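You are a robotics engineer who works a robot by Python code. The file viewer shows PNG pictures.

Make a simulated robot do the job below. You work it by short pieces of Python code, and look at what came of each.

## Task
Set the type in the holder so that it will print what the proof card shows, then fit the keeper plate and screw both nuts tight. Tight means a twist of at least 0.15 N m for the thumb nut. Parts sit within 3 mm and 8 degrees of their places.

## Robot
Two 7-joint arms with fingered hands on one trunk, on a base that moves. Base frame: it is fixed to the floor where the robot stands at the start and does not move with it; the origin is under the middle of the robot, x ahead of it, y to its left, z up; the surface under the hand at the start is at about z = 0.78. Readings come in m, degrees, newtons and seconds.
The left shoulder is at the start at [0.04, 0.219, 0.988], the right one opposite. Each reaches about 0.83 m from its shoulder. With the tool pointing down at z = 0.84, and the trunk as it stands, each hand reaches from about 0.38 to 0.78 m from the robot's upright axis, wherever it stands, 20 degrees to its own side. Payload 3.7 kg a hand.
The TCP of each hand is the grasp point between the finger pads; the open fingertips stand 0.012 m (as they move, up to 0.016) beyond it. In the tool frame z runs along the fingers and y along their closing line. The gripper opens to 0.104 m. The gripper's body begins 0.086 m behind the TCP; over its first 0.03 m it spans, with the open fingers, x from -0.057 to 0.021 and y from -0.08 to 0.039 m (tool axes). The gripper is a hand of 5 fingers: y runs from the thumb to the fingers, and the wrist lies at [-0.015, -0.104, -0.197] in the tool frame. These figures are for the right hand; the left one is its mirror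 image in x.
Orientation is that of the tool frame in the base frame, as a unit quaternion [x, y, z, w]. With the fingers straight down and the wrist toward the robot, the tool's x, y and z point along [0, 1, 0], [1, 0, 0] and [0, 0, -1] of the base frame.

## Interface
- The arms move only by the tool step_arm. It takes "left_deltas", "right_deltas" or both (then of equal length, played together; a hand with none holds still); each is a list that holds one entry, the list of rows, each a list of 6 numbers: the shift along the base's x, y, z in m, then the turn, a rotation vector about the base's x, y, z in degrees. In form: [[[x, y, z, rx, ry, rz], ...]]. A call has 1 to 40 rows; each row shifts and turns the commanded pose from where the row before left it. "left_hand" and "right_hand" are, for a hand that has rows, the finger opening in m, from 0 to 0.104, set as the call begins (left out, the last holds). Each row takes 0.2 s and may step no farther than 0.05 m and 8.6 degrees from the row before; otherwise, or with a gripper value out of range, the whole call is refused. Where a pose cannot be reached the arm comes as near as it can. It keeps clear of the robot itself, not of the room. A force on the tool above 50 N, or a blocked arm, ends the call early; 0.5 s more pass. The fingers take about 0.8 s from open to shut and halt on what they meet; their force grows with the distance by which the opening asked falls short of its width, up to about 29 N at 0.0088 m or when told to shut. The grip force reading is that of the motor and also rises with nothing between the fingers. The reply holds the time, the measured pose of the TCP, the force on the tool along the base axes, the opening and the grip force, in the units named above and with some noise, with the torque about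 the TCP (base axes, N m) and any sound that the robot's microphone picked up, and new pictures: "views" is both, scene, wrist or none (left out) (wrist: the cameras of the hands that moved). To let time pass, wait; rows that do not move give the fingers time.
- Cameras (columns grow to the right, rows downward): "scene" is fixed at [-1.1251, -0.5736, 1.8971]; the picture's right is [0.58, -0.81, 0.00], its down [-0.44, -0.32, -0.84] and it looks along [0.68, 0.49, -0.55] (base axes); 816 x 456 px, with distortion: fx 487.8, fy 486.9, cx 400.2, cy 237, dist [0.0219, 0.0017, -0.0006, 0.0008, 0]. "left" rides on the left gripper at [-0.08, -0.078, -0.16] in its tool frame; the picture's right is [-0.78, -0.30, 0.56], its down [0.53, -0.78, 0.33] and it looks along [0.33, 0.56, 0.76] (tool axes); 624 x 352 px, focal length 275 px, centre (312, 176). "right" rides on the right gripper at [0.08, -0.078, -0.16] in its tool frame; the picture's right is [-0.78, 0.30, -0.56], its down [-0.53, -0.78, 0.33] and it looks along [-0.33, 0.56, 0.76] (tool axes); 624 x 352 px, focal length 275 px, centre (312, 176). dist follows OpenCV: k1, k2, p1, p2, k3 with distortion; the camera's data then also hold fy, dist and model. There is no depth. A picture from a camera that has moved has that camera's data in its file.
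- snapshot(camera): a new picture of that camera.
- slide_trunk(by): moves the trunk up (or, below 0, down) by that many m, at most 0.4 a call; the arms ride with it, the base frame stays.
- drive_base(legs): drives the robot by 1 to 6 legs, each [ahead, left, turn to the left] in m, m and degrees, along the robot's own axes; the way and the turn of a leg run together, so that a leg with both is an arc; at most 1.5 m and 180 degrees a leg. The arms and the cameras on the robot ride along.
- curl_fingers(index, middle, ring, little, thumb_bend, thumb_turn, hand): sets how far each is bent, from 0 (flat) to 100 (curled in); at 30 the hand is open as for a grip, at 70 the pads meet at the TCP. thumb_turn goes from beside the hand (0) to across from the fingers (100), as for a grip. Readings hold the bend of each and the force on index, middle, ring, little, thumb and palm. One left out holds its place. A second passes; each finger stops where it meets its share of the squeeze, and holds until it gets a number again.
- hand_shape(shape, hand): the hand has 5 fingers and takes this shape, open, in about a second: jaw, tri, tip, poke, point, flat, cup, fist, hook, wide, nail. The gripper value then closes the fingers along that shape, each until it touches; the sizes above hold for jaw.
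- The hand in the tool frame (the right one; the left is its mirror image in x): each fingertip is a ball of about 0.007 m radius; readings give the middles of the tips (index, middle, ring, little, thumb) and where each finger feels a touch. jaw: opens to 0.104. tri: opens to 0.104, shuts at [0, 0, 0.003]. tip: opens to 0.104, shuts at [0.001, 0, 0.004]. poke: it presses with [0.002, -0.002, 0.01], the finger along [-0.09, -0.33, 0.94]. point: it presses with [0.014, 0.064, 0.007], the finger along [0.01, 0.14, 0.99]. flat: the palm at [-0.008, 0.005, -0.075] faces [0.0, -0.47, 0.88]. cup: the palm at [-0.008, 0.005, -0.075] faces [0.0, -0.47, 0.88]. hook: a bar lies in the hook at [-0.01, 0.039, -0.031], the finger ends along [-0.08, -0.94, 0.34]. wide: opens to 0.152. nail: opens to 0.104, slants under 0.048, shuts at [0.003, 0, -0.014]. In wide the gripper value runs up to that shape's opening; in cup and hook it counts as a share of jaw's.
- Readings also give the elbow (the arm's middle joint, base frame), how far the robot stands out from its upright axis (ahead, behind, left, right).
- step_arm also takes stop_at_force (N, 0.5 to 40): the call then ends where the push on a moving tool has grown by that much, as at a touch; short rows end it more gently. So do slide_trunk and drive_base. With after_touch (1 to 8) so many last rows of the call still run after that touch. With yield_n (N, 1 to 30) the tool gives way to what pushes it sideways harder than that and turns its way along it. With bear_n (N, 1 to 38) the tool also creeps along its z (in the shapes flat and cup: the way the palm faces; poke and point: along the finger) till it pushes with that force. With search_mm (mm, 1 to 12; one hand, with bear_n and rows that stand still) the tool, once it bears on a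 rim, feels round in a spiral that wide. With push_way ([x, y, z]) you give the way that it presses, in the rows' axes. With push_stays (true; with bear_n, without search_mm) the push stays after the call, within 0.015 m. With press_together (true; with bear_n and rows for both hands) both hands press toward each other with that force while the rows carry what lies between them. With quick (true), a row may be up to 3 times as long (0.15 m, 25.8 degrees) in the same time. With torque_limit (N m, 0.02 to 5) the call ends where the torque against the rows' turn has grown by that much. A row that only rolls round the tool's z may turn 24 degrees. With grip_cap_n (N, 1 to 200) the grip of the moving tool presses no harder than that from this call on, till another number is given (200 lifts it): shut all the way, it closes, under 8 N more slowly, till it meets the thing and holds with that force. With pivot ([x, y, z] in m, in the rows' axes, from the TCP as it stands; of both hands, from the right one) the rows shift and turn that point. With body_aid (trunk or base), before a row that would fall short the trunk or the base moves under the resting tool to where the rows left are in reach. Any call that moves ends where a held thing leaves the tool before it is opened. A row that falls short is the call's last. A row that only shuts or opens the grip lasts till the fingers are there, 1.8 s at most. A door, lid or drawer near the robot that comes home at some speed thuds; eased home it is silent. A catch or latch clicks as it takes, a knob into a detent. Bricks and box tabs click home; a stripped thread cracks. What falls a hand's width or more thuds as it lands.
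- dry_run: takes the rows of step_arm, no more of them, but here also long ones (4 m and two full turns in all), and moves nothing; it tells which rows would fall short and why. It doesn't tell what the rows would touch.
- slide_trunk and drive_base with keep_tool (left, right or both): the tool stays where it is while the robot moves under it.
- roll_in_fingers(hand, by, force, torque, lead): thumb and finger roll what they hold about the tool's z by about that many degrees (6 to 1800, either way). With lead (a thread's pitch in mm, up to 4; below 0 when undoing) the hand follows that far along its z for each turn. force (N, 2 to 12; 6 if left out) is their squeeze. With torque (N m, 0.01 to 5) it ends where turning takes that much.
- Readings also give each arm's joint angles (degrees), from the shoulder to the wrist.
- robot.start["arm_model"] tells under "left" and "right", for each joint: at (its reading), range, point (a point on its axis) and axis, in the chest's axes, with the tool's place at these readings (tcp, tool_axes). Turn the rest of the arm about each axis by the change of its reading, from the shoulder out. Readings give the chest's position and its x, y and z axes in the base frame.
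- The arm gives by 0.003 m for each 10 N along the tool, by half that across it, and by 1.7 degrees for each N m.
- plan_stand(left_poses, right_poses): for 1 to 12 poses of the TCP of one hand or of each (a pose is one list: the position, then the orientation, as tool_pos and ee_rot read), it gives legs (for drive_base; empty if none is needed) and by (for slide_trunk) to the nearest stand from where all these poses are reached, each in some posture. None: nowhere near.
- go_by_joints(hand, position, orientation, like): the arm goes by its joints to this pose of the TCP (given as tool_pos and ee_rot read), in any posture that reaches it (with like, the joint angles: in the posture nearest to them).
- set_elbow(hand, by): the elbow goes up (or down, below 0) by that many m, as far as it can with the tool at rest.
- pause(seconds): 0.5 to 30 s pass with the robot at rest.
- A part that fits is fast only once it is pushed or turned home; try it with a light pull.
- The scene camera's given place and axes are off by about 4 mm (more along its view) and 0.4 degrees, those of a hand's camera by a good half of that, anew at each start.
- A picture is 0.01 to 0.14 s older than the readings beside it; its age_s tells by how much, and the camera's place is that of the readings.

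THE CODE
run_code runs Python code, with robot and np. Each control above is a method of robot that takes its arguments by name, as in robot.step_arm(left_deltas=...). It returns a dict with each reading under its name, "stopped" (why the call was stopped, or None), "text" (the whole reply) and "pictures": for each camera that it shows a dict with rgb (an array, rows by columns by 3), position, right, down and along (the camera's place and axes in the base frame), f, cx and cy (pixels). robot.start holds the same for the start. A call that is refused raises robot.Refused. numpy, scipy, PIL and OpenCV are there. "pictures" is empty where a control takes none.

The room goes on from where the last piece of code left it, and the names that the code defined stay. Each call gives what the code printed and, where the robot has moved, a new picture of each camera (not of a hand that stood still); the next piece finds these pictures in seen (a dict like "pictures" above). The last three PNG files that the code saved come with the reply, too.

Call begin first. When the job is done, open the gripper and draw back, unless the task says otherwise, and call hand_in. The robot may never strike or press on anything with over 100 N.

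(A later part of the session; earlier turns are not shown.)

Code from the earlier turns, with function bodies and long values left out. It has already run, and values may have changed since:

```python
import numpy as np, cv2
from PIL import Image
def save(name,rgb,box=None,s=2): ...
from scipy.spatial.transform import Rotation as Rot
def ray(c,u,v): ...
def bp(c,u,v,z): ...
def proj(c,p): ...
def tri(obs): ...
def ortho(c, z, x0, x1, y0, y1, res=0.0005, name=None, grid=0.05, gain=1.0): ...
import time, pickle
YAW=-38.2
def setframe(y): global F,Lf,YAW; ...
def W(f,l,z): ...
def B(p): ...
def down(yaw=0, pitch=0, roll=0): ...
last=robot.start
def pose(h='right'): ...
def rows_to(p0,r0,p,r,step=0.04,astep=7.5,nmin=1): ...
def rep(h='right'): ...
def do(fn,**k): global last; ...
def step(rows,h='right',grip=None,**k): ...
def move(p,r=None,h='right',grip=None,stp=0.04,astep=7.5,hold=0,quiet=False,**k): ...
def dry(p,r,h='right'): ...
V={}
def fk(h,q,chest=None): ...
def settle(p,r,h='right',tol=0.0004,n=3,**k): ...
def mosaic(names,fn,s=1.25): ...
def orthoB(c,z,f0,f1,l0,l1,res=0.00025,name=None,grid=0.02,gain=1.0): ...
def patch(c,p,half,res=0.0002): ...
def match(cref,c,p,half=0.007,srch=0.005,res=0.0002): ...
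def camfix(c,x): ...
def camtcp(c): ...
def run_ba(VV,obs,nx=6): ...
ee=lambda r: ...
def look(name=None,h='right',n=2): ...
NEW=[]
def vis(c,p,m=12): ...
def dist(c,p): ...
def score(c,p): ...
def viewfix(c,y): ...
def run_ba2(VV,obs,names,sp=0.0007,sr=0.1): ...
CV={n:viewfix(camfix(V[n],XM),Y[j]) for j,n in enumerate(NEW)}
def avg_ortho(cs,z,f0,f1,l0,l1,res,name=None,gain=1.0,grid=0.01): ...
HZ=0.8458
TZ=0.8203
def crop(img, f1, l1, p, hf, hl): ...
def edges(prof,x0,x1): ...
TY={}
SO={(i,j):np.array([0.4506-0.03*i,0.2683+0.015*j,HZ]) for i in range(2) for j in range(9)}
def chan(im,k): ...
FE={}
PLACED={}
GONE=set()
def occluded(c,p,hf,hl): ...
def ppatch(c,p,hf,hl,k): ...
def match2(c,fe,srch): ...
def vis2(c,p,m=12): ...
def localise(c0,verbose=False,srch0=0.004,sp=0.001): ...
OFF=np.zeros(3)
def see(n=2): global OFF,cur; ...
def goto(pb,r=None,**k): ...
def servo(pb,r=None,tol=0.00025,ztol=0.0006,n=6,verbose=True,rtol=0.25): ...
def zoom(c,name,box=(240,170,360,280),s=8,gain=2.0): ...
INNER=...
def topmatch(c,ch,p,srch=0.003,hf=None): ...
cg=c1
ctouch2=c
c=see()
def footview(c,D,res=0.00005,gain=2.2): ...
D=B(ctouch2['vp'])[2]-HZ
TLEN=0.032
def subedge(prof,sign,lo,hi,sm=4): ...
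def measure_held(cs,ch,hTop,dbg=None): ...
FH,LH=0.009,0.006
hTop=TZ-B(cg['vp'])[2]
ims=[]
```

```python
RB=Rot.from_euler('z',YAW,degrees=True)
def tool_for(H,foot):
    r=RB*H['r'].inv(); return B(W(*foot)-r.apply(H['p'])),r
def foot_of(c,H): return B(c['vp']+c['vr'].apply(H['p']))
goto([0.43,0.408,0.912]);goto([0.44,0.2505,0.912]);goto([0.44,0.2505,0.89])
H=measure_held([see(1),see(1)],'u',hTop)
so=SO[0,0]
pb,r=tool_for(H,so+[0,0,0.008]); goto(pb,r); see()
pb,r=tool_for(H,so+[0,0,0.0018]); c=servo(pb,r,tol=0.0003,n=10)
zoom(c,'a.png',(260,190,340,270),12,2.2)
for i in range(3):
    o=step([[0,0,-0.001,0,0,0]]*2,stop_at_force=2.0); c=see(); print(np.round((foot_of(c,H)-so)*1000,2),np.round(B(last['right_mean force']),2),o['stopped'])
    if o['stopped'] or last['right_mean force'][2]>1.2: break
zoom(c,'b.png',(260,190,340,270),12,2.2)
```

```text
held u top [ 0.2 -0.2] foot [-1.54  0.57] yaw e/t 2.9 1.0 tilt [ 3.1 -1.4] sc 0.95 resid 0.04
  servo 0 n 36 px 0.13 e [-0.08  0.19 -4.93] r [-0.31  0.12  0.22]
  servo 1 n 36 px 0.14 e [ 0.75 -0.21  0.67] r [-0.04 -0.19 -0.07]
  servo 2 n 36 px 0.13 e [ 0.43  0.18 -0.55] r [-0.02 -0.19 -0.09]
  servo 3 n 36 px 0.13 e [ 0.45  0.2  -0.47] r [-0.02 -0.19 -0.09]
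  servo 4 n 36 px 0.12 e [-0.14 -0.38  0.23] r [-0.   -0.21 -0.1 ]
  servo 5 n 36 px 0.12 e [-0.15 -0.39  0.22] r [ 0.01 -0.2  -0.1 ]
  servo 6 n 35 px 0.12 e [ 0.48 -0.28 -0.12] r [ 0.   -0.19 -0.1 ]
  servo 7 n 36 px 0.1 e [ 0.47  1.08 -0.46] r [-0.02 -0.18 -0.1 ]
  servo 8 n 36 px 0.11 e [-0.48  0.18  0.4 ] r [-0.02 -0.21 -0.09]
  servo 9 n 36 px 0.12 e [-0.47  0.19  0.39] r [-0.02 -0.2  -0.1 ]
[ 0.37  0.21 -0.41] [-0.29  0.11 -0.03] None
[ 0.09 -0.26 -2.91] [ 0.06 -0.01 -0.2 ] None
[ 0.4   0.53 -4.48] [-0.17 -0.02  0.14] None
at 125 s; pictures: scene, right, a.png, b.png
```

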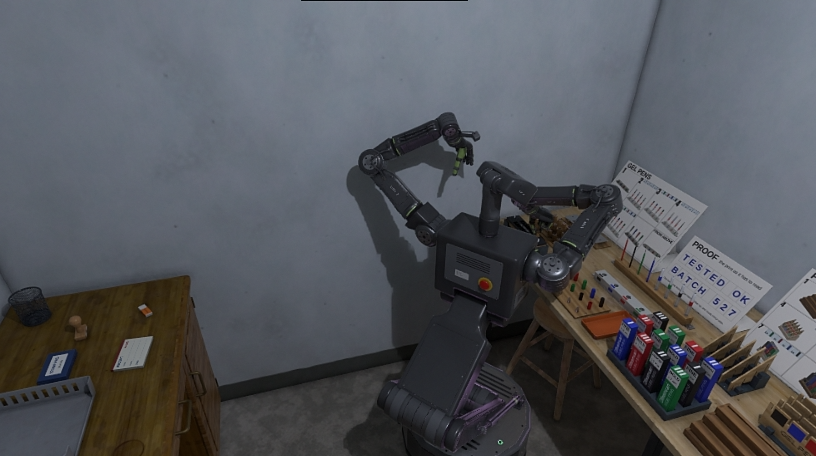

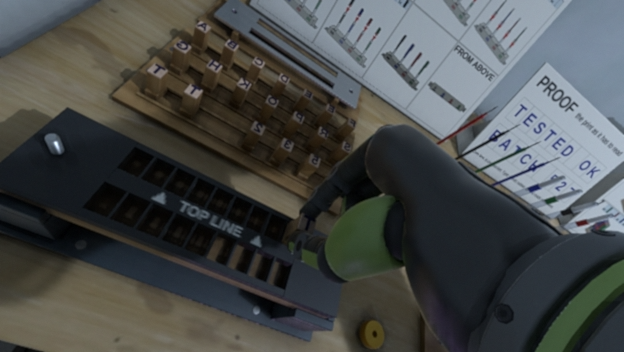

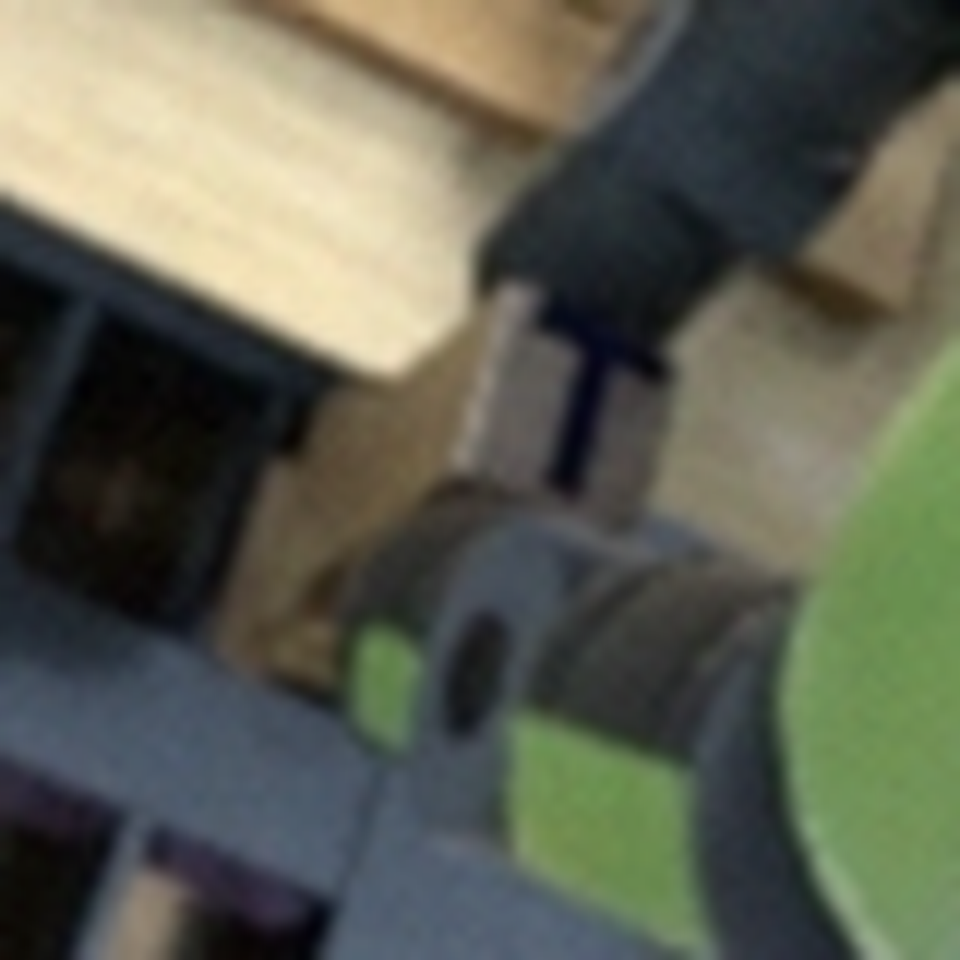

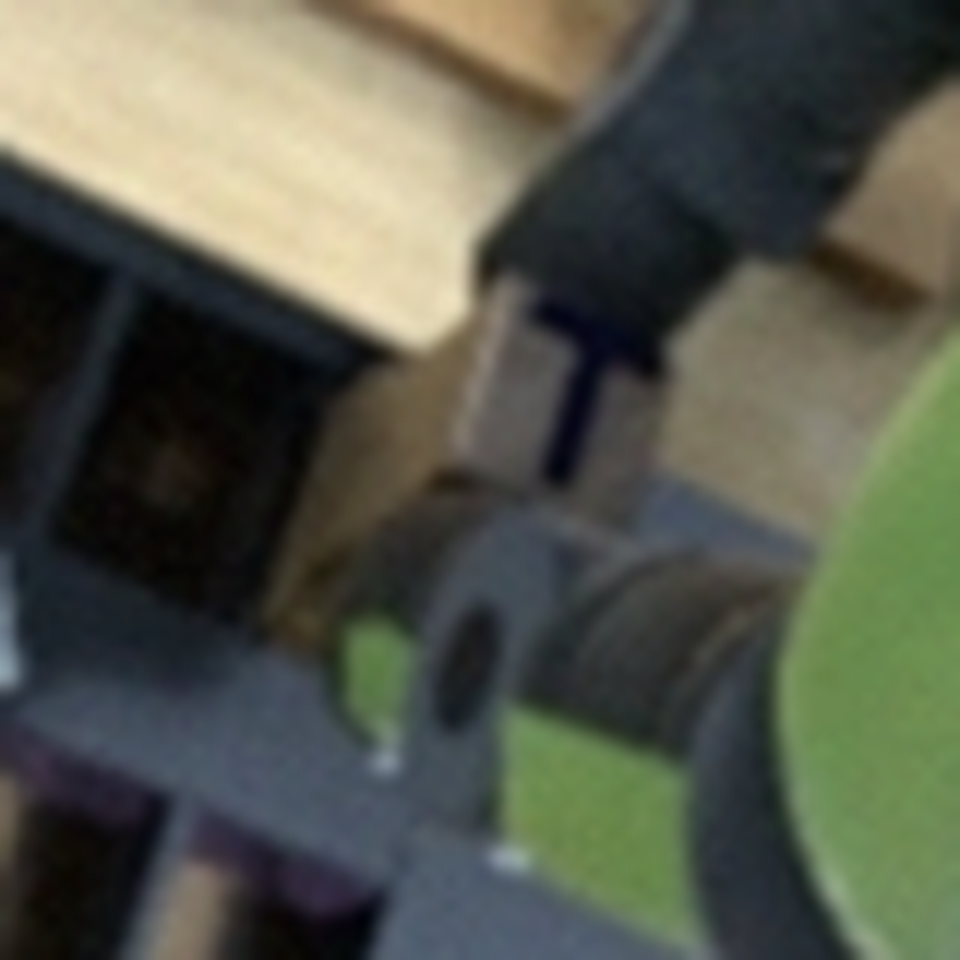

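```python
for i in range(6):
    o=step([[0,0,-0.001,0,0,0]]*2,stop_at_force=2.0); c=see(); print(np.round((foot_of(c,H)-so)*1000,2),np.round(B(last['right_mean force']),2),o['stopped'])
    if o['stopped'] or last['right_mean force'][2]>1.2: break
zoom(c,'b.png',(260,190,340,270),12,2.2)
```

```text
[-0.14  0.41 -6.13] [ 0.59  0.13 -0.15] None
[ 0.37  0.97 -7.85] [-0.3  -0.16 -0.17] None
[ 0.74  0.55 -9.6 ] [ 0.27 -0.15 -0.07] None
[  0.62   0.11 -10.5 ] [0.15 0.45 0.92] stopped in row 2 (right hand): the force on the tool changed by as much as was asked; the commanded pose now lies on the row's line, as far along as the tool got
at 130 s; pictures: scene, right, b.png
```

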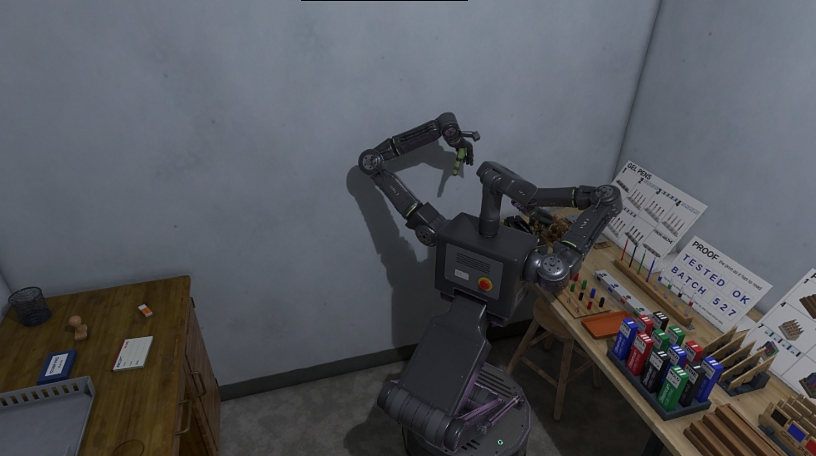

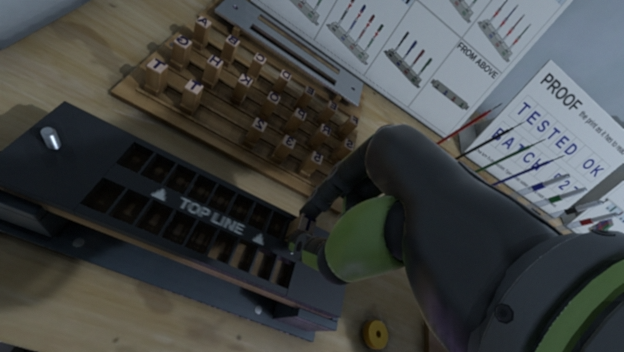

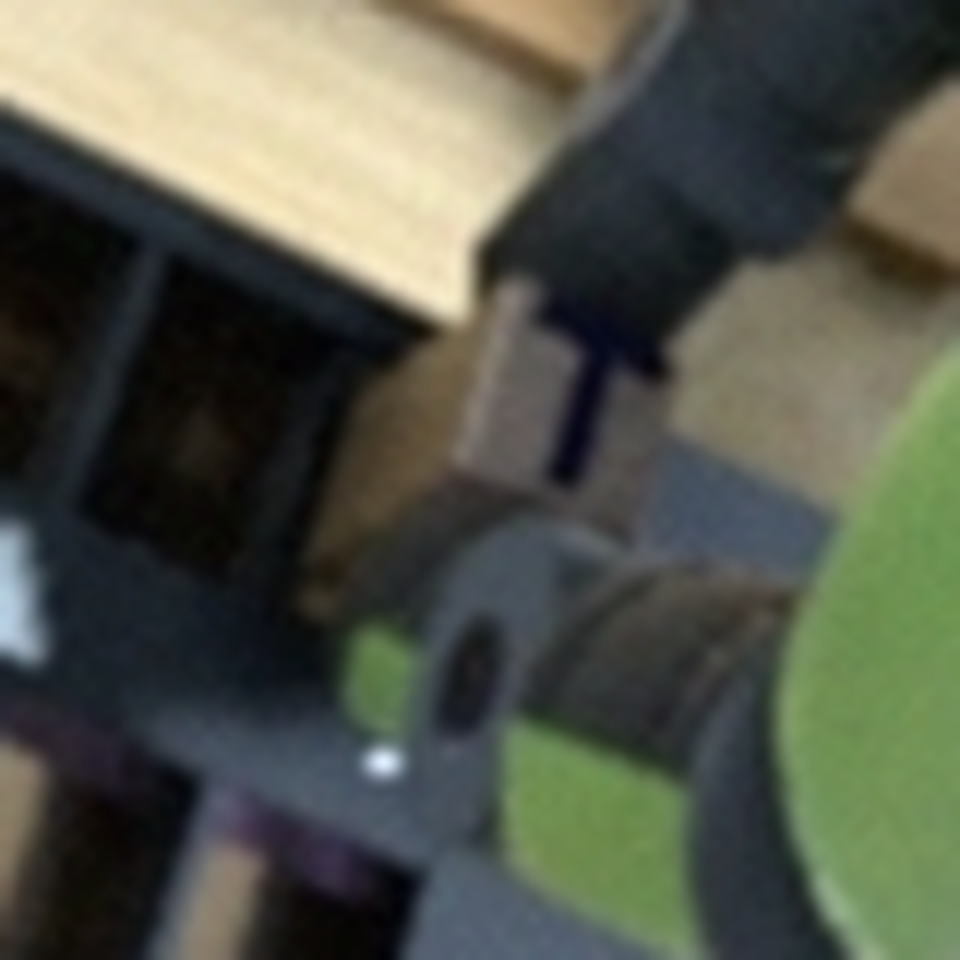

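```python
step([[0]*6]*2,grip=0.018); print(last['right_fingertips'],last['right_finger forces'],last['right_gripper_width'])
c=see(); zoom(c,'a.png',(260,190,340,270),12,2.2); print(last['right_fingertips'],last['right_finger forces'],last['right_gripper_width'])
step([[0,0,0.005,0,0,0]]*4); rep()
PLACED[0,0]='u'
goto([0.46,0.25,0.905]); c=see()
q,sc=topmatch(c,'u',so+[0,0,0.022]); print(np.round((q-so)*1000,2),sc)
zoom(c,'b.png',(200,170,340,290),7,2.2)
```

```text
[[0.0, 0.016, 0.0046], [-0.009, -0.003, -0.0498], [-0.0252, -0.0068, -0.0573], [-0.0367, -0.0083, -0.0636], [-0.0005, -0.017, 0.0025]] [0.0, 0.0, 0.0, 0.1, 0.0, 0.0] 0.0163
[[0.0, 0.016, 0.0046], [-0.0078, -0.0037, -0.0463], [-0.0246, -0.0067, -0.0548], [-0.0351, -0.0081, -0.0624], [-0.0005, -0.017, 0.0025]] [0.0, 0.1, 0.1, 0.0, 0.0, 0.0] 0.0163
t=133.1 right B [0.4495 0.2715 0.885 ] F [-0.   0.9 -0.5] w 0.0163 g 0.1 elbowB [0.509 0.008 1.138] stop: None
[ 0.03  0.05 22.  ] 0.7885396480560303
at 134 s; pictures: scene, right, a.png, b.png
```

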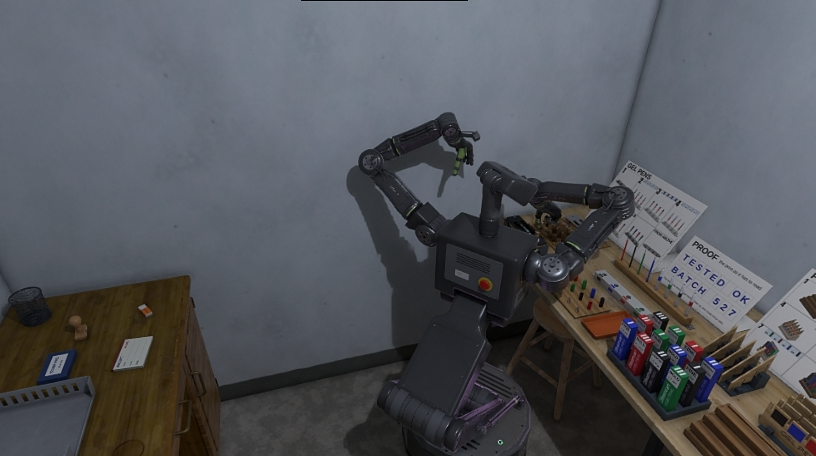

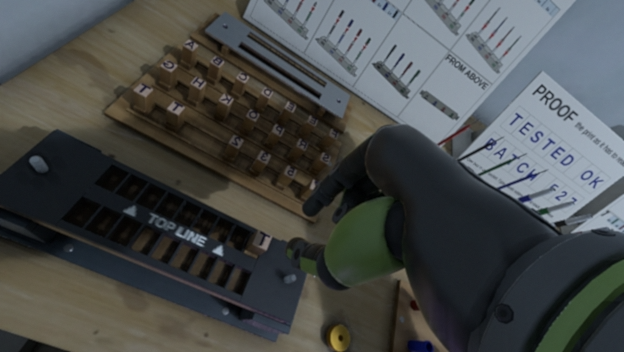

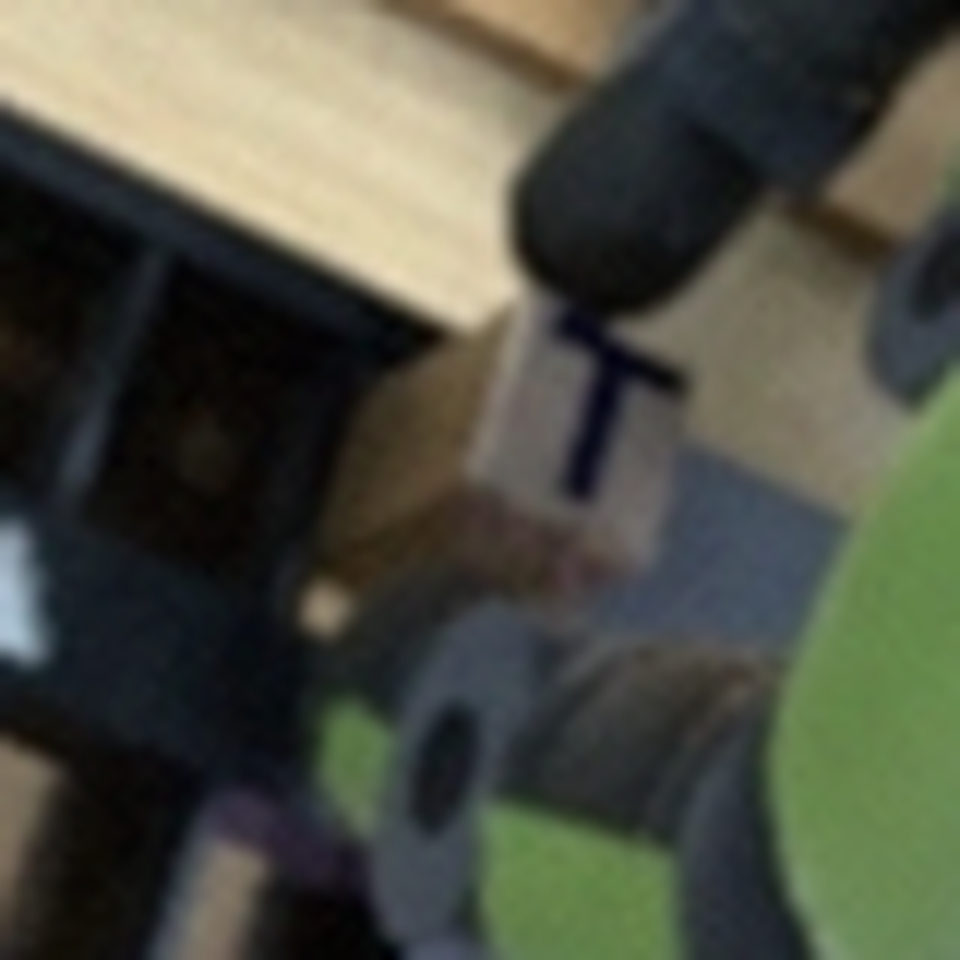

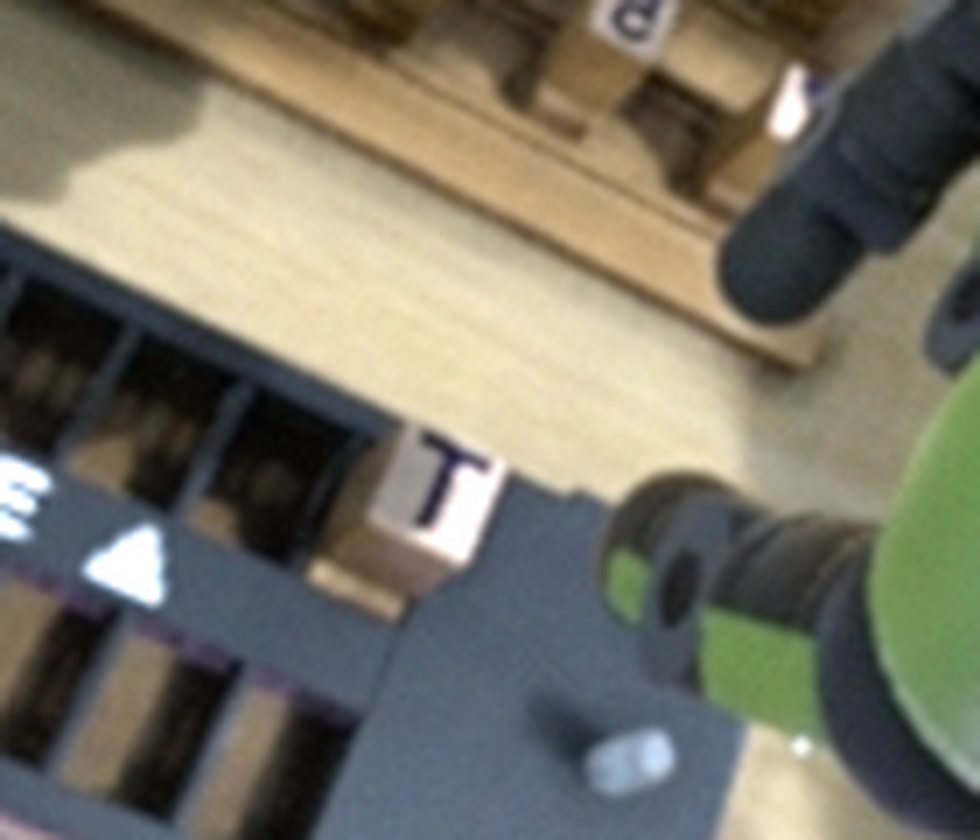

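```python
CV2={n:localise(V[n]) for n in []}
VL=[CV[n] for n in NEW]
def ncc(a,b):
    a=a-a.mean();b=b-b.mean(); return float((a*b).sum()/np.sqrt((a*a).sum()*(b*b).sum()+1e-9))
def lp(c,p,h=0.007,res=0.0007): return chan(orthoB(c,p[2],p[0]-h,p[0]+h,p[1]-h,p[1]+h,res,grid=0),'g')
cands=[]
for n in ['n1','n6','n9','n5','n0','n11']:
    c=CV[n]; g=cv2.cvtColor(c['rgb'],cv2.COLOR_RGB2GRAY); g=np.clip(np.log(cv2.GaussianBlur(g.astype(np.float32),(0,0),1.0)+15)*100,0,1e4).astype(np.float32)
    m=np.zeros(g.shape,np.uint8); m[14:-14,14:265]=1
    for u,v in cv2.goodFeaturesToTrack(g,150,0.004,9,mask=m,blockSize=5)[:,0]:
        p0=B(bp(c,u,v,0.80))
        if not(0.35<p0[0]<0.78 and 0.2<p0[1]<0.54): continue
        best=(0,None)
        oth=[x for x in VL if x is not c and vis2(x,p0,18)]
        if len(oth)<4: continue
        for z in np.arange(0.778,0.87,0.003):
            p=B(bp(c,u,v,z)); T=lp(c,p); sc=np.median([ncc(T,lp(x,p)) for x in oth[:7]])
            if sc>best[0]: best=(sc,p)
        if best[0]<0.8: continue
        p=best[1]
        if 0.533<p[0]<0.66 and 0.215<p[1]<0.442 and p[2]>0.795: continue
        if 0.405<p[0]<0.466 and 0.255<p[1]<0.392: continue
        if any(np.linalg.norm(p-q['p'])<0.008 for q in cands): continue
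        fe=dict(p=p,T=ppatch(c,p,0.007,0.007,'g'),k='g',hf=0.007,hl=0.007,s=0.25)
        ob=[(c,u,v)]
        for x in oth:
            q,sc=match2(x,fe,0.002)
            if sc>0.8: ob.append((x,*proj(x,W(*q))))
        if len(ob)<5: continue
        pw,rs=tri(ob); e=np.sqrt(np.mean(np.square(rs)))
        if e>0.25: continue
        fe['p']=B(pw); fe['T']=ppatch(c,fe['p'],0.007,0.007,'g'); fe['e']=e; fe['no']=len(ob); cands.append(fe)
print(len(cands))
im=orthoB(CV['n6'],0.79,0.33,0.80,0.15,0.56,0.0005,grid=0.05,gain=1.8)
for i,fe in enumerate(cands):
    q=B(bp(CV['n6'],*proj(CV['n6'],W(*fe['p'])),0.79)); cv2.circle(im,(int((0.56-q[1])/0.0005),int((0.80-q[0])/0.0005)),5,(255,0,0),1)
    print(i,np.round(fe['p'],4),round(fe['e'],2),fe['no'])
Image.fromarray(im).save('a.png')
```

```text
32
0 [0.7263 0.4251 0.8014] 0.13 8
1 [0.7007 0.4416 0.7969] 0.14 8
2 [0.545  0.344  0.7896] 0.19 5
3 [0.63   0.5199 0.7799] 0.13 6
4 [0.7068 0.5349 0.7797] 0.24 6
5 [0.7372 0.5325 0.7797] 0.23 6
6 [0.5508 0.4885 0.7797] 0.2 9
7 [0.5734 0.4846 0.7794] 0.16 7
8 [0.5763 0.494  0.7797] 0.17 7
9 [0.5537 0.5282 0.7795] 0.23 5
10 [0.7732 0.5328 0.779 ] 0.19 6
11 [0.6371 0.5371 0.7791] 0.13 5
12 [0.6955 0.4159 0.7954] 0.23 10
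13 [0.7573 0.4506 0.7849] 0.25 6
14 [0.4292 0.3936 0.8452] 0.21 5
15 [0.69   0.4565 0.7835] 0.17 7
16 [0.4992 0.3596 0.7793] 0.14 5
17 [0.7299 0.532  0.7804] 0.21 5
18 [0.6955 0.4032 0.7938] 0.23 8
19 [0.4427 0.3933 0.8455] 0.13 6
20 [0.4409 0.4306 0.8586] 0.22 5
21 [0.5627 0.5097 0.7791] 0.16 7
22 [0.7176 0.395  0.7971] 0.24 9
23 [0.7469 0.3959 0.7963] 0.16 7
24 [0.791  0.4235 0.7847] 0.12 7
25 [0.6331 0.3881 0.7912] 0.08 5
26 [0.5481 0.3081 0.7884] 0.24 5
27 [0.6941 0.4492 0.7843] 0.22 5
28 [0.7046 0.4566 0.7833] 0.25 6
29 [0.7201 0.4577 0.7841] 0.23 7
30 [0.6475 0.3553 0.7894] 0.13 7
31 [0.527  0.4571 0.7851] 0.12 8
at 134 s; pictures: a.png
```

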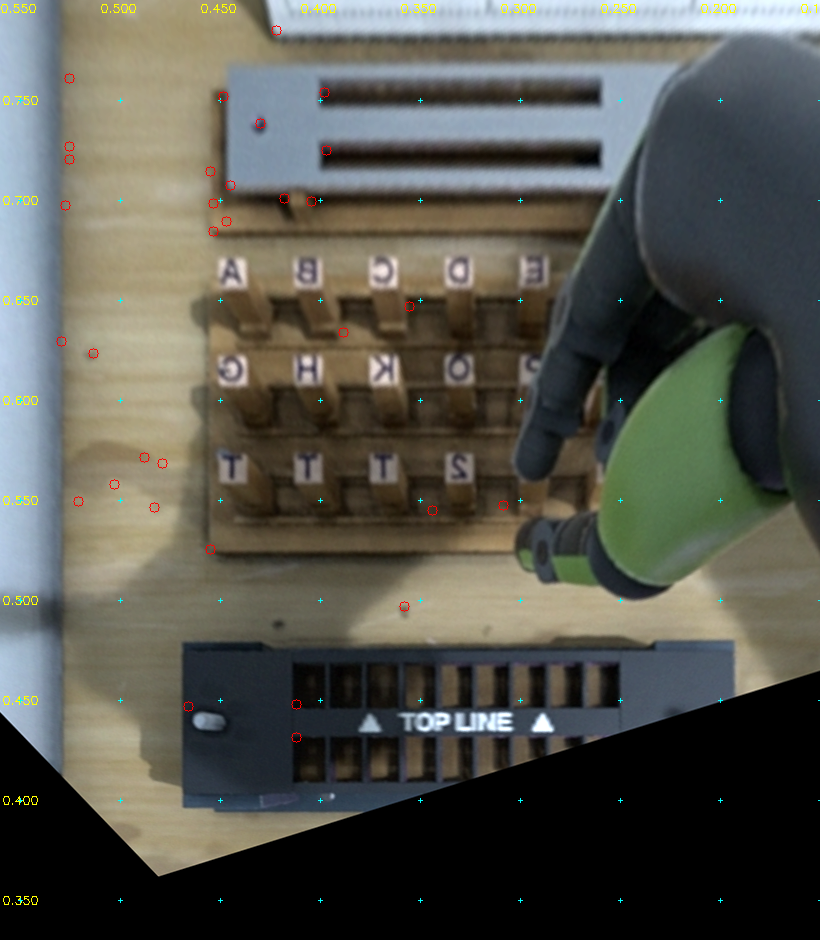

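```python
for i,fe in enumerate(cands):
    if i not in (2,25,26,30,4,5,10,11,17,20): FE['x%d'%i]=fe
TOPZ=HZ+0.022
LOG=[]
def snapz(c,txt='',box=(250,180,350,280),s=4):
    im=cv2.resize(np.clip(c['rgb'][box[1]:box[3],box[0]:box[2]]*2.2,0,255).astype(np.uint8),None,fx=s,fy=s,interpolation=cv2.INTER_CUBIC)
    cv2.putText(im,txt,(4,16),0,0.6,(255,255,0),2); LOG.append(im)
def flush(name='a.png',ncol=4):
    global LOG
    if not LOG: return
    ims=LOG[-12:]+[]
    while len(ims)%ncol: ims.append(ims[0]*0)
    Image.fromarray(np.vstack([np.hstack(ims[i:i+ncol]) for i in range(0,len(ims),ncol)])).save(name); LOG=[]
TRAV=0.915
def chk(o):
    if o['stopped']: raise RuntimeError('stopped: '+o['stopped'])
def rise():
    b=B(pose()[0]+OFF)
    if b[2]<TRAV-0.004: chk(goto([b[0],b[1],TRAV],pose()[1]))
def pick(ch,gz=0.8185):
    global hTop
    p=TY[ch].copy(); rise()
    chk(goto([p[0],p[1],TRAV],grip=0.024)); chk(goto([p[0],p[1],0.85])); c=see()
    q,sc=topmatch(c,ch,p)
    print(' pick',ch,'seen off',None if q is None else np.round((q-p)[:2]*1000,1),'sc %.2f'%sc,'n',c['n'])
    t=np.array([p[0]+0.0006,p[1]-0.0003,gz])
    servo(t+[0,0,0.017],tol=0.001,ztol=0.0015,n=4,verbose=False)
    GONE.add(ch)
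    chk(step([[0,0,-0.0085,0,0,0]]*2,stop_at_force=3))
    c=servo(t,tol=0.0005,ztol=0.0007,n=6,verbose=False)
    e=B(c['vp'])-t
    if np.abs(e).max()>0.0015: raise RuntimeError('pick pose off %s'%e)
    step([[0]*6],grip=0.0,grip_cap_n=6); c=see(); ff=last['right_finger forces']
    hTop=TZ-B(c['vp'])[2]; snapz(c,'grip '+ch)
    print('  grip e',np.round(e*1000,1),'forces',ff[0],ff[4],'w',last['right_gripper_width'],'hTop %.4f'%hTop,'n',c['n'])
    if min(ff[0],ff[4])<4 or last['right_gripper_width']<0.003: raise RuntimeError('bad grip')
    chk(step([[0,0,0.005,0,0,0]]*4)); rise()
def inspect(ch):
    chk(goto([0.43,0.408,TRAV])); chk(goto([0.43,0.408,0.905]))
    cs=[see(1),see(1)]; H=measure_held(cs,ch,hTop,True)
    LOG.append(cv2.resize(H['im'][60:620],(400,400)))
    if H['sc']<0.7 or H['resid']>0.15 or abs(H['yaw'])>9 or np.abs(H['tilt']).max()>8: raise RuntimeError('odd held pose')
    return H
def insert(ch,key,H,maxtry=5):
    so=SO[key]
    pb,r=tool_for(H,so+[0,0.003,0.036]); pb[2]=max(pb[2],TRAV); rise(); chk(goto(pb,r))
    pb,r=tool_for(H,so+[0,0.003,0.028]); servo(pb,r,tol=0.001,ztol=0.0015,n=4,verbose=False)
    chk(step([W(0,-0.001,-0.011).tolist()+[0,0,0]]*2,stop_at_force=2.5))
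    offs=[(0,0),(0,0),(0.0005,0),(-0.0005,0),(0,0.0005),(0,-0.0005)]
    for tr in range(maxtry):
        o2=np.array([*offs[tr],0])
        pb,r=tool_for(H,so+o2+[0,0,0.0016]); c=servo(pb,r,tol=0.00035,ztol=0.0008,n=8,verbose=False)
        e=foot_of(c,H)-so; tr_=[np.round(e*1000,1).tolist()]; n=c['n']
        for i in range(10):
            cor=-(e-o2)*[1,1,0]; cor=np.where(np.abs(cor)>0.00025,np.clip(cor*0.7,-0.0007,0.0007),0)
            dz=0.001 if e[2]>-0.002 else 0.0015
            o=step([W(cor[0],cor[1],-dz).tolist()+[0,0,0],[0,0,-dz,0,0,0]],stop_at_force=2.0)
            c=see(); e=foot_of(c,H)-so; fz=last['right_mean force'][2]; tr_.append(np.round(e*1000,1).tolist()+[fz])
            if fz>1.2 or (o['stopped'] and (fz>0.6 or e[2]<-0.0095)) or e[2]<-0.0112: break
        print('  try',tr,'n',n,tr_)
        if e[2]<-0.0088: break
        snapz(c,'stuck')
        step([[0,0,(0.002-e[2])/2,0,0,0]]*2)
    else: raise RuntimeError('could not insert')
    snapz(c,'in '+ch)
    return c
def release(ch,key,op=0.018):
    so=SO[key]
    step([[0]*6]*2,grip=op); ff=last['right_finger forces']
    print('  released',ff[0],ff[4],'tips',last['right_fingertips'][0],last['right_fingertips'][4])
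    chk(step([[0,0,0.005,0,0,0]]*4)); PLACED[key]=ch
    chk(goto([so[0]+0.005,so[1]-0.02,0.90])); c=see()
    q,sc=topmatch(c,ch,so+[0,0,0.022]); snapz(c,'done '+ch,(220,180,320,280))
    print('  placed',ch,None if q is None else np.round((q-so)[:2]*1000,2),'sc %.2f'%sc)
    if q is None or np.abs((q-so)[:2]).max()>0.0015: raise RuntimeError('check placed type')
def settype(ch,key,op=0.018):
    global H
    t0=time.time()
    try:
        pick(ch); H=inspect(ch); insert(ch,key,H); release(ch,key,op)
    finally: print('  took %.0f s'%(time.time()-t0))
try: settype('e',(0,1))
finally: flush()
```

```text
pick e seen off [-0.1  0.1] sc 0.89 n 22
  grip e [-0.  -0.1  0.2] forces 5.9 5.8 w 0.0105 hTop 0.0016 n 19
  held e top [1.8 0.6] foot [0.23 0.97] yaw e/t -0.7 -1.0 tilt [ 2.8 -0.7] sc 0.96 resid 0.05
  try 0 n 44 [[-0.1, 0.2, 1.8], [-0.7, -0.0, -0.3, -0.08], [-0.1, 0.6, -2.1, -0.02], [-0.5, 0.1, -4.3, 0.38], [-0.6, -0.3, -8.3, 0.34], [0.5, -0.4, -10.4, 0.56]]
  released 0.0 0.0 tips [-0.0001, 0.0163, 0.0034] [-0.0001, -0.017, 0.003]
  placed e [ 0.07 -0.03] sc 0.74
  took 116 s
at 178 s; pictures: scene, right, a.png
```

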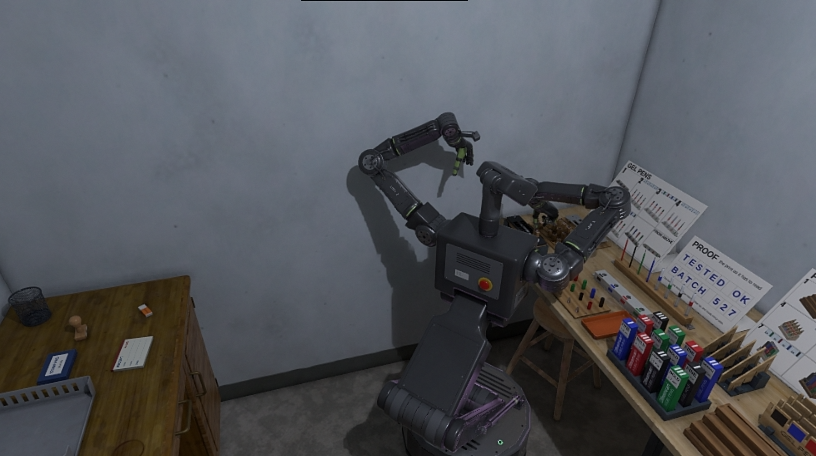

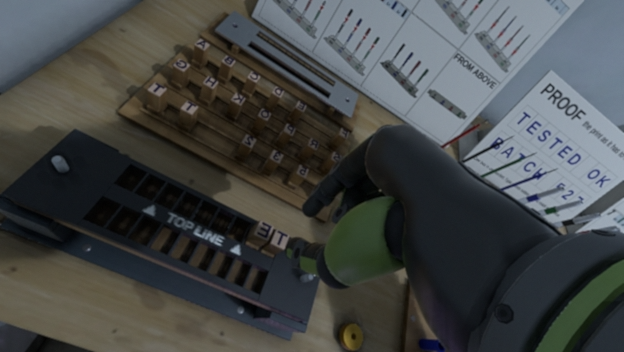

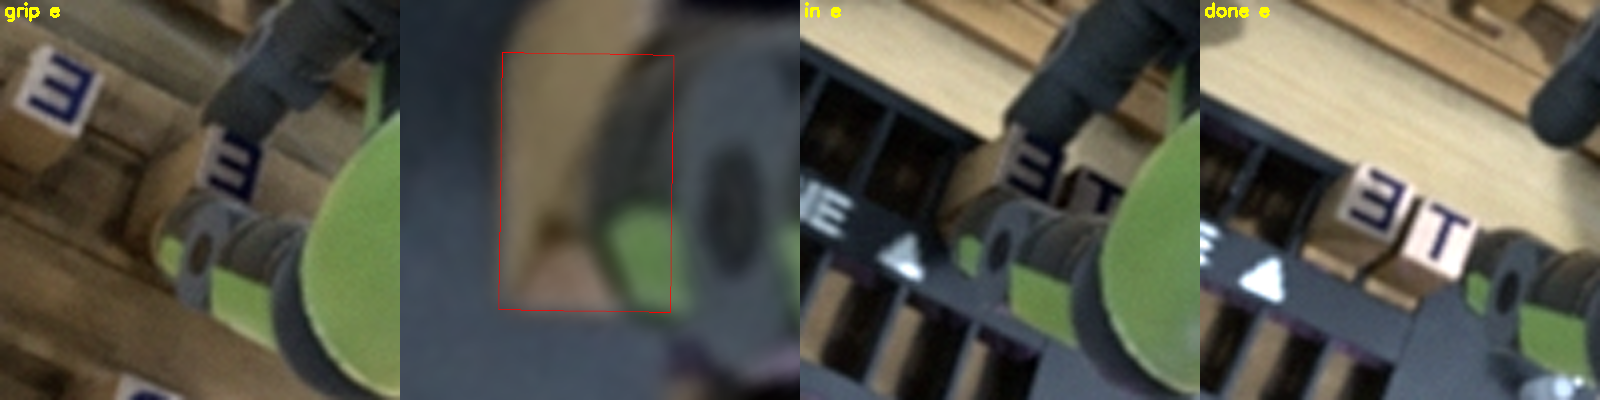

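```python
try:
    settype('S',(0,2))
finally: flush()
```

```text
pick S seen off [0.  0.1] sc 0.92 n 23
  grip e [ 0.3  0.1 -0.5] forces 5.5 5.4 w 0.0076 hTop 0.0023 n 17
  held S top [0.2 0. ] foot [-0.58  0.28] yaw e/t 1.1 1.0 tilt [ 1.4 -0.5] sc 0.92 resid 0.03
  try 0 n 42 [[-0.2, -0.1, 1.7], [-0.2, 0.4, 0.3, -0.22], [-0.7, -0.1, -1.1, 0.85]]
  try 1 n 42 [[0.1, -0.2, 1.0], [-0.2, 0.8, -0.8, 0.01], [-0.2, 0.4, -3.1, 0.05], [-0.4, -1.0, -5.9, 0.35], [0.0, 0.2, -8.9, 0.21], [-0.2, -0.2, -10.5, 0.6]]
  released 0.1 0.0 tips [0.0004, 0.0155, 0.0034] [-0.0001, -0.0164, 0.003]
  placed S [-0.34  0.18] sc 0.71
  took 122 s
at 227 s; pictures: scene, right, a.png
```

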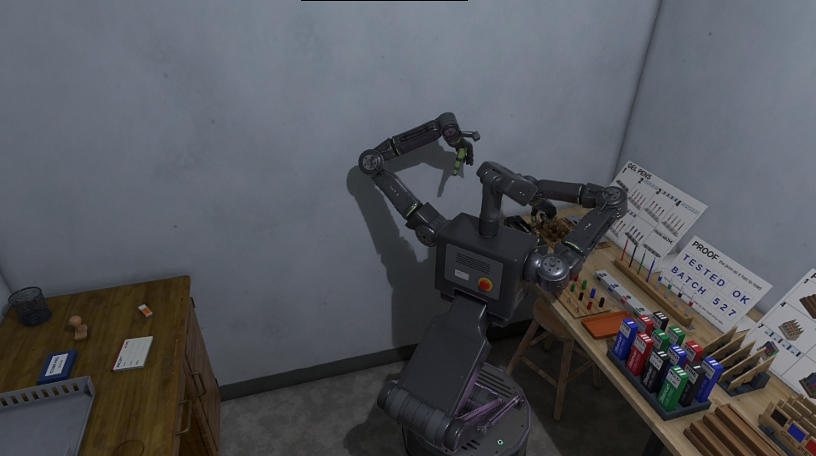

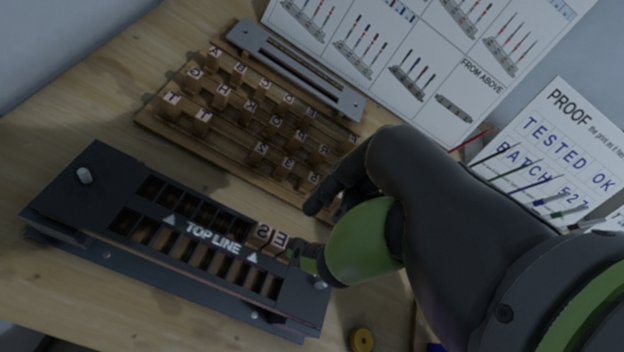

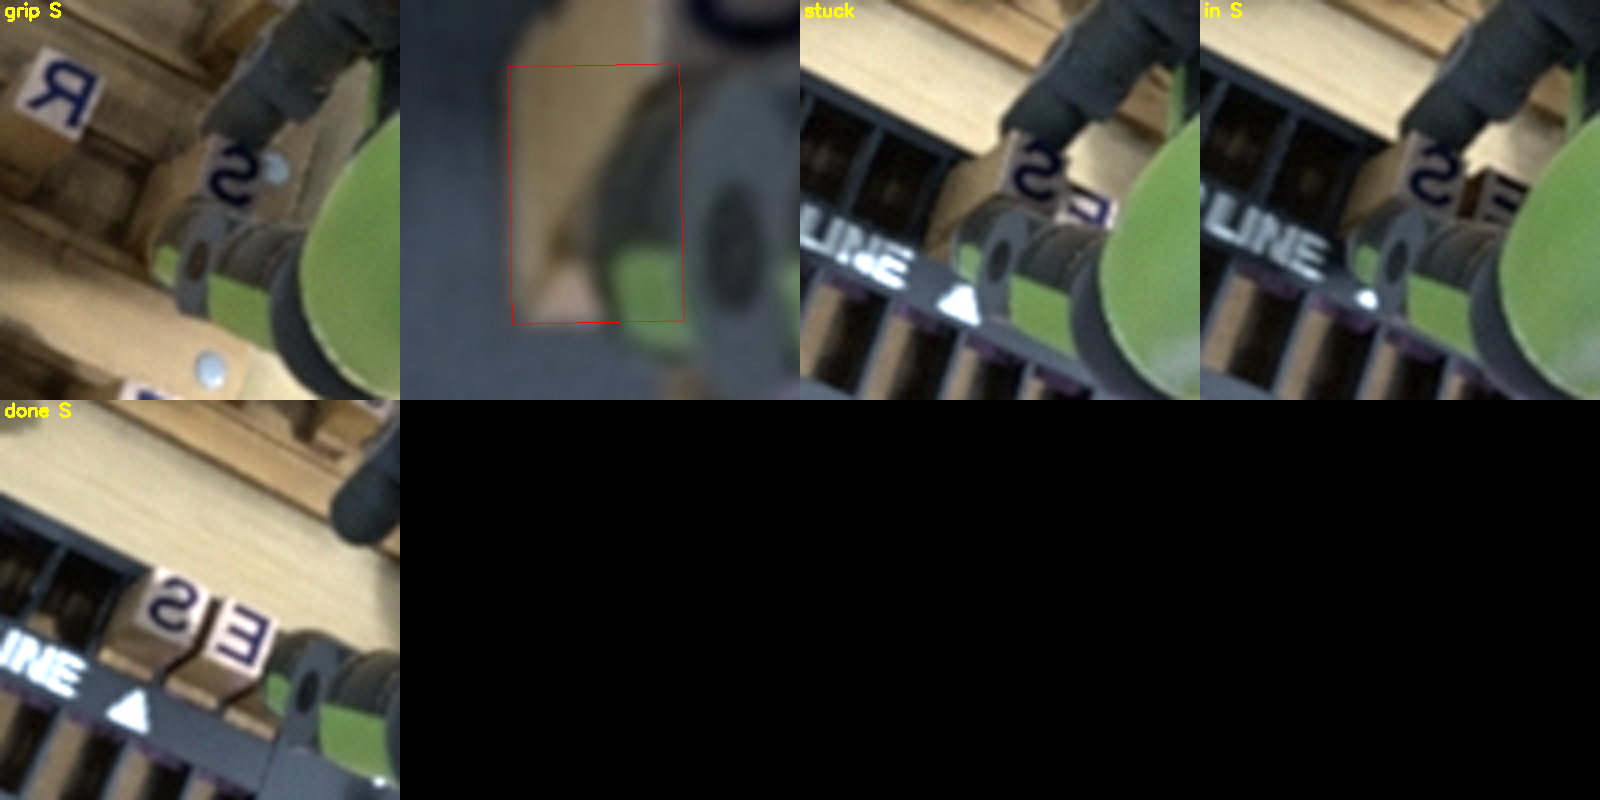

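```python
try:
    settype('t',(0,3)); settype('E',(0,4))
finally: flush()
```

```text
pick t seen off [ 0.2 -0.2] sc 0.95 n 16
  grip e [ 0.2 -0.4 -0.1] forces 7.0 6.8 w 0.0034 hTop 0.0020 n 14
  held t top [-0.4  1. ] foot [-1.8   1.62] yaw e/t -1.7 -3.0 tilt [ 2.5 -1.1] sc 0.94 resid 0.05
  try 0 n 36 [[-0.1, -0.3, 1.1], [0.5, 0.3, -0.3, 1.23]]
  try 1 n 37 [[-0.3, -0.2, 1.9], [-0.2, 0.3, -1.0, 0.17], [-1.0, 0.2, -2.6, 0.45], [-0.4, 0.5, -5.3, 0.65], [-0.8, -0.6, -8.9, 0.17], [-0.4, 0.0, -9.8, 0.75]]
  released 0.1 0.0 tips [0.0005, 0.0159, 0.0034] [0.0003, -0.0172, 0.0022]
  placed t [ 0.11 -0.54] sc 0.67
  took 100 s
 pick E seen off [-0.  -0.1] sc 0.96 n 18
  grip e [ 0.3 -0.3  0.3] forces 6.1 5.8 w 0.0089 hTop 0.0016 n 20
  held E top [-1.6  0.6] foot [-1.4   1.07] yaw e/t 2.1 2.0 tilt [-0.4 -0.8] sc 0.97 resid 0.04
  try 0 n 34 [[-0.3, -0.2, 2.0], [-1.2, -0.3, -0.1, 0.03], [-1.0, -0.5, -1.0, 1.6]]
  try 1 n 36 [[-0.1, 0.0, 1.9], [0.6, 0.7, 0.0, 0.16], [-1.1, -0.0, -2.0, -0.05], [0.1, -0.6, -5.1, -0.18], [0.5, 0.5, -8.1, 0.26], [-0.3, 0.3, -10.3, 0.51], [-0.4, -0.0, -10.2, 0.87]]
  released 0.1 0.0 tips [0.0019, 0.0155, 0.0048] [0.0007, -0.0163, 0.0028]
  placed E [-0.72  0.25] sc 0.75
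  took 123 s
at 315 s; pictures: scene, right, a.png
```

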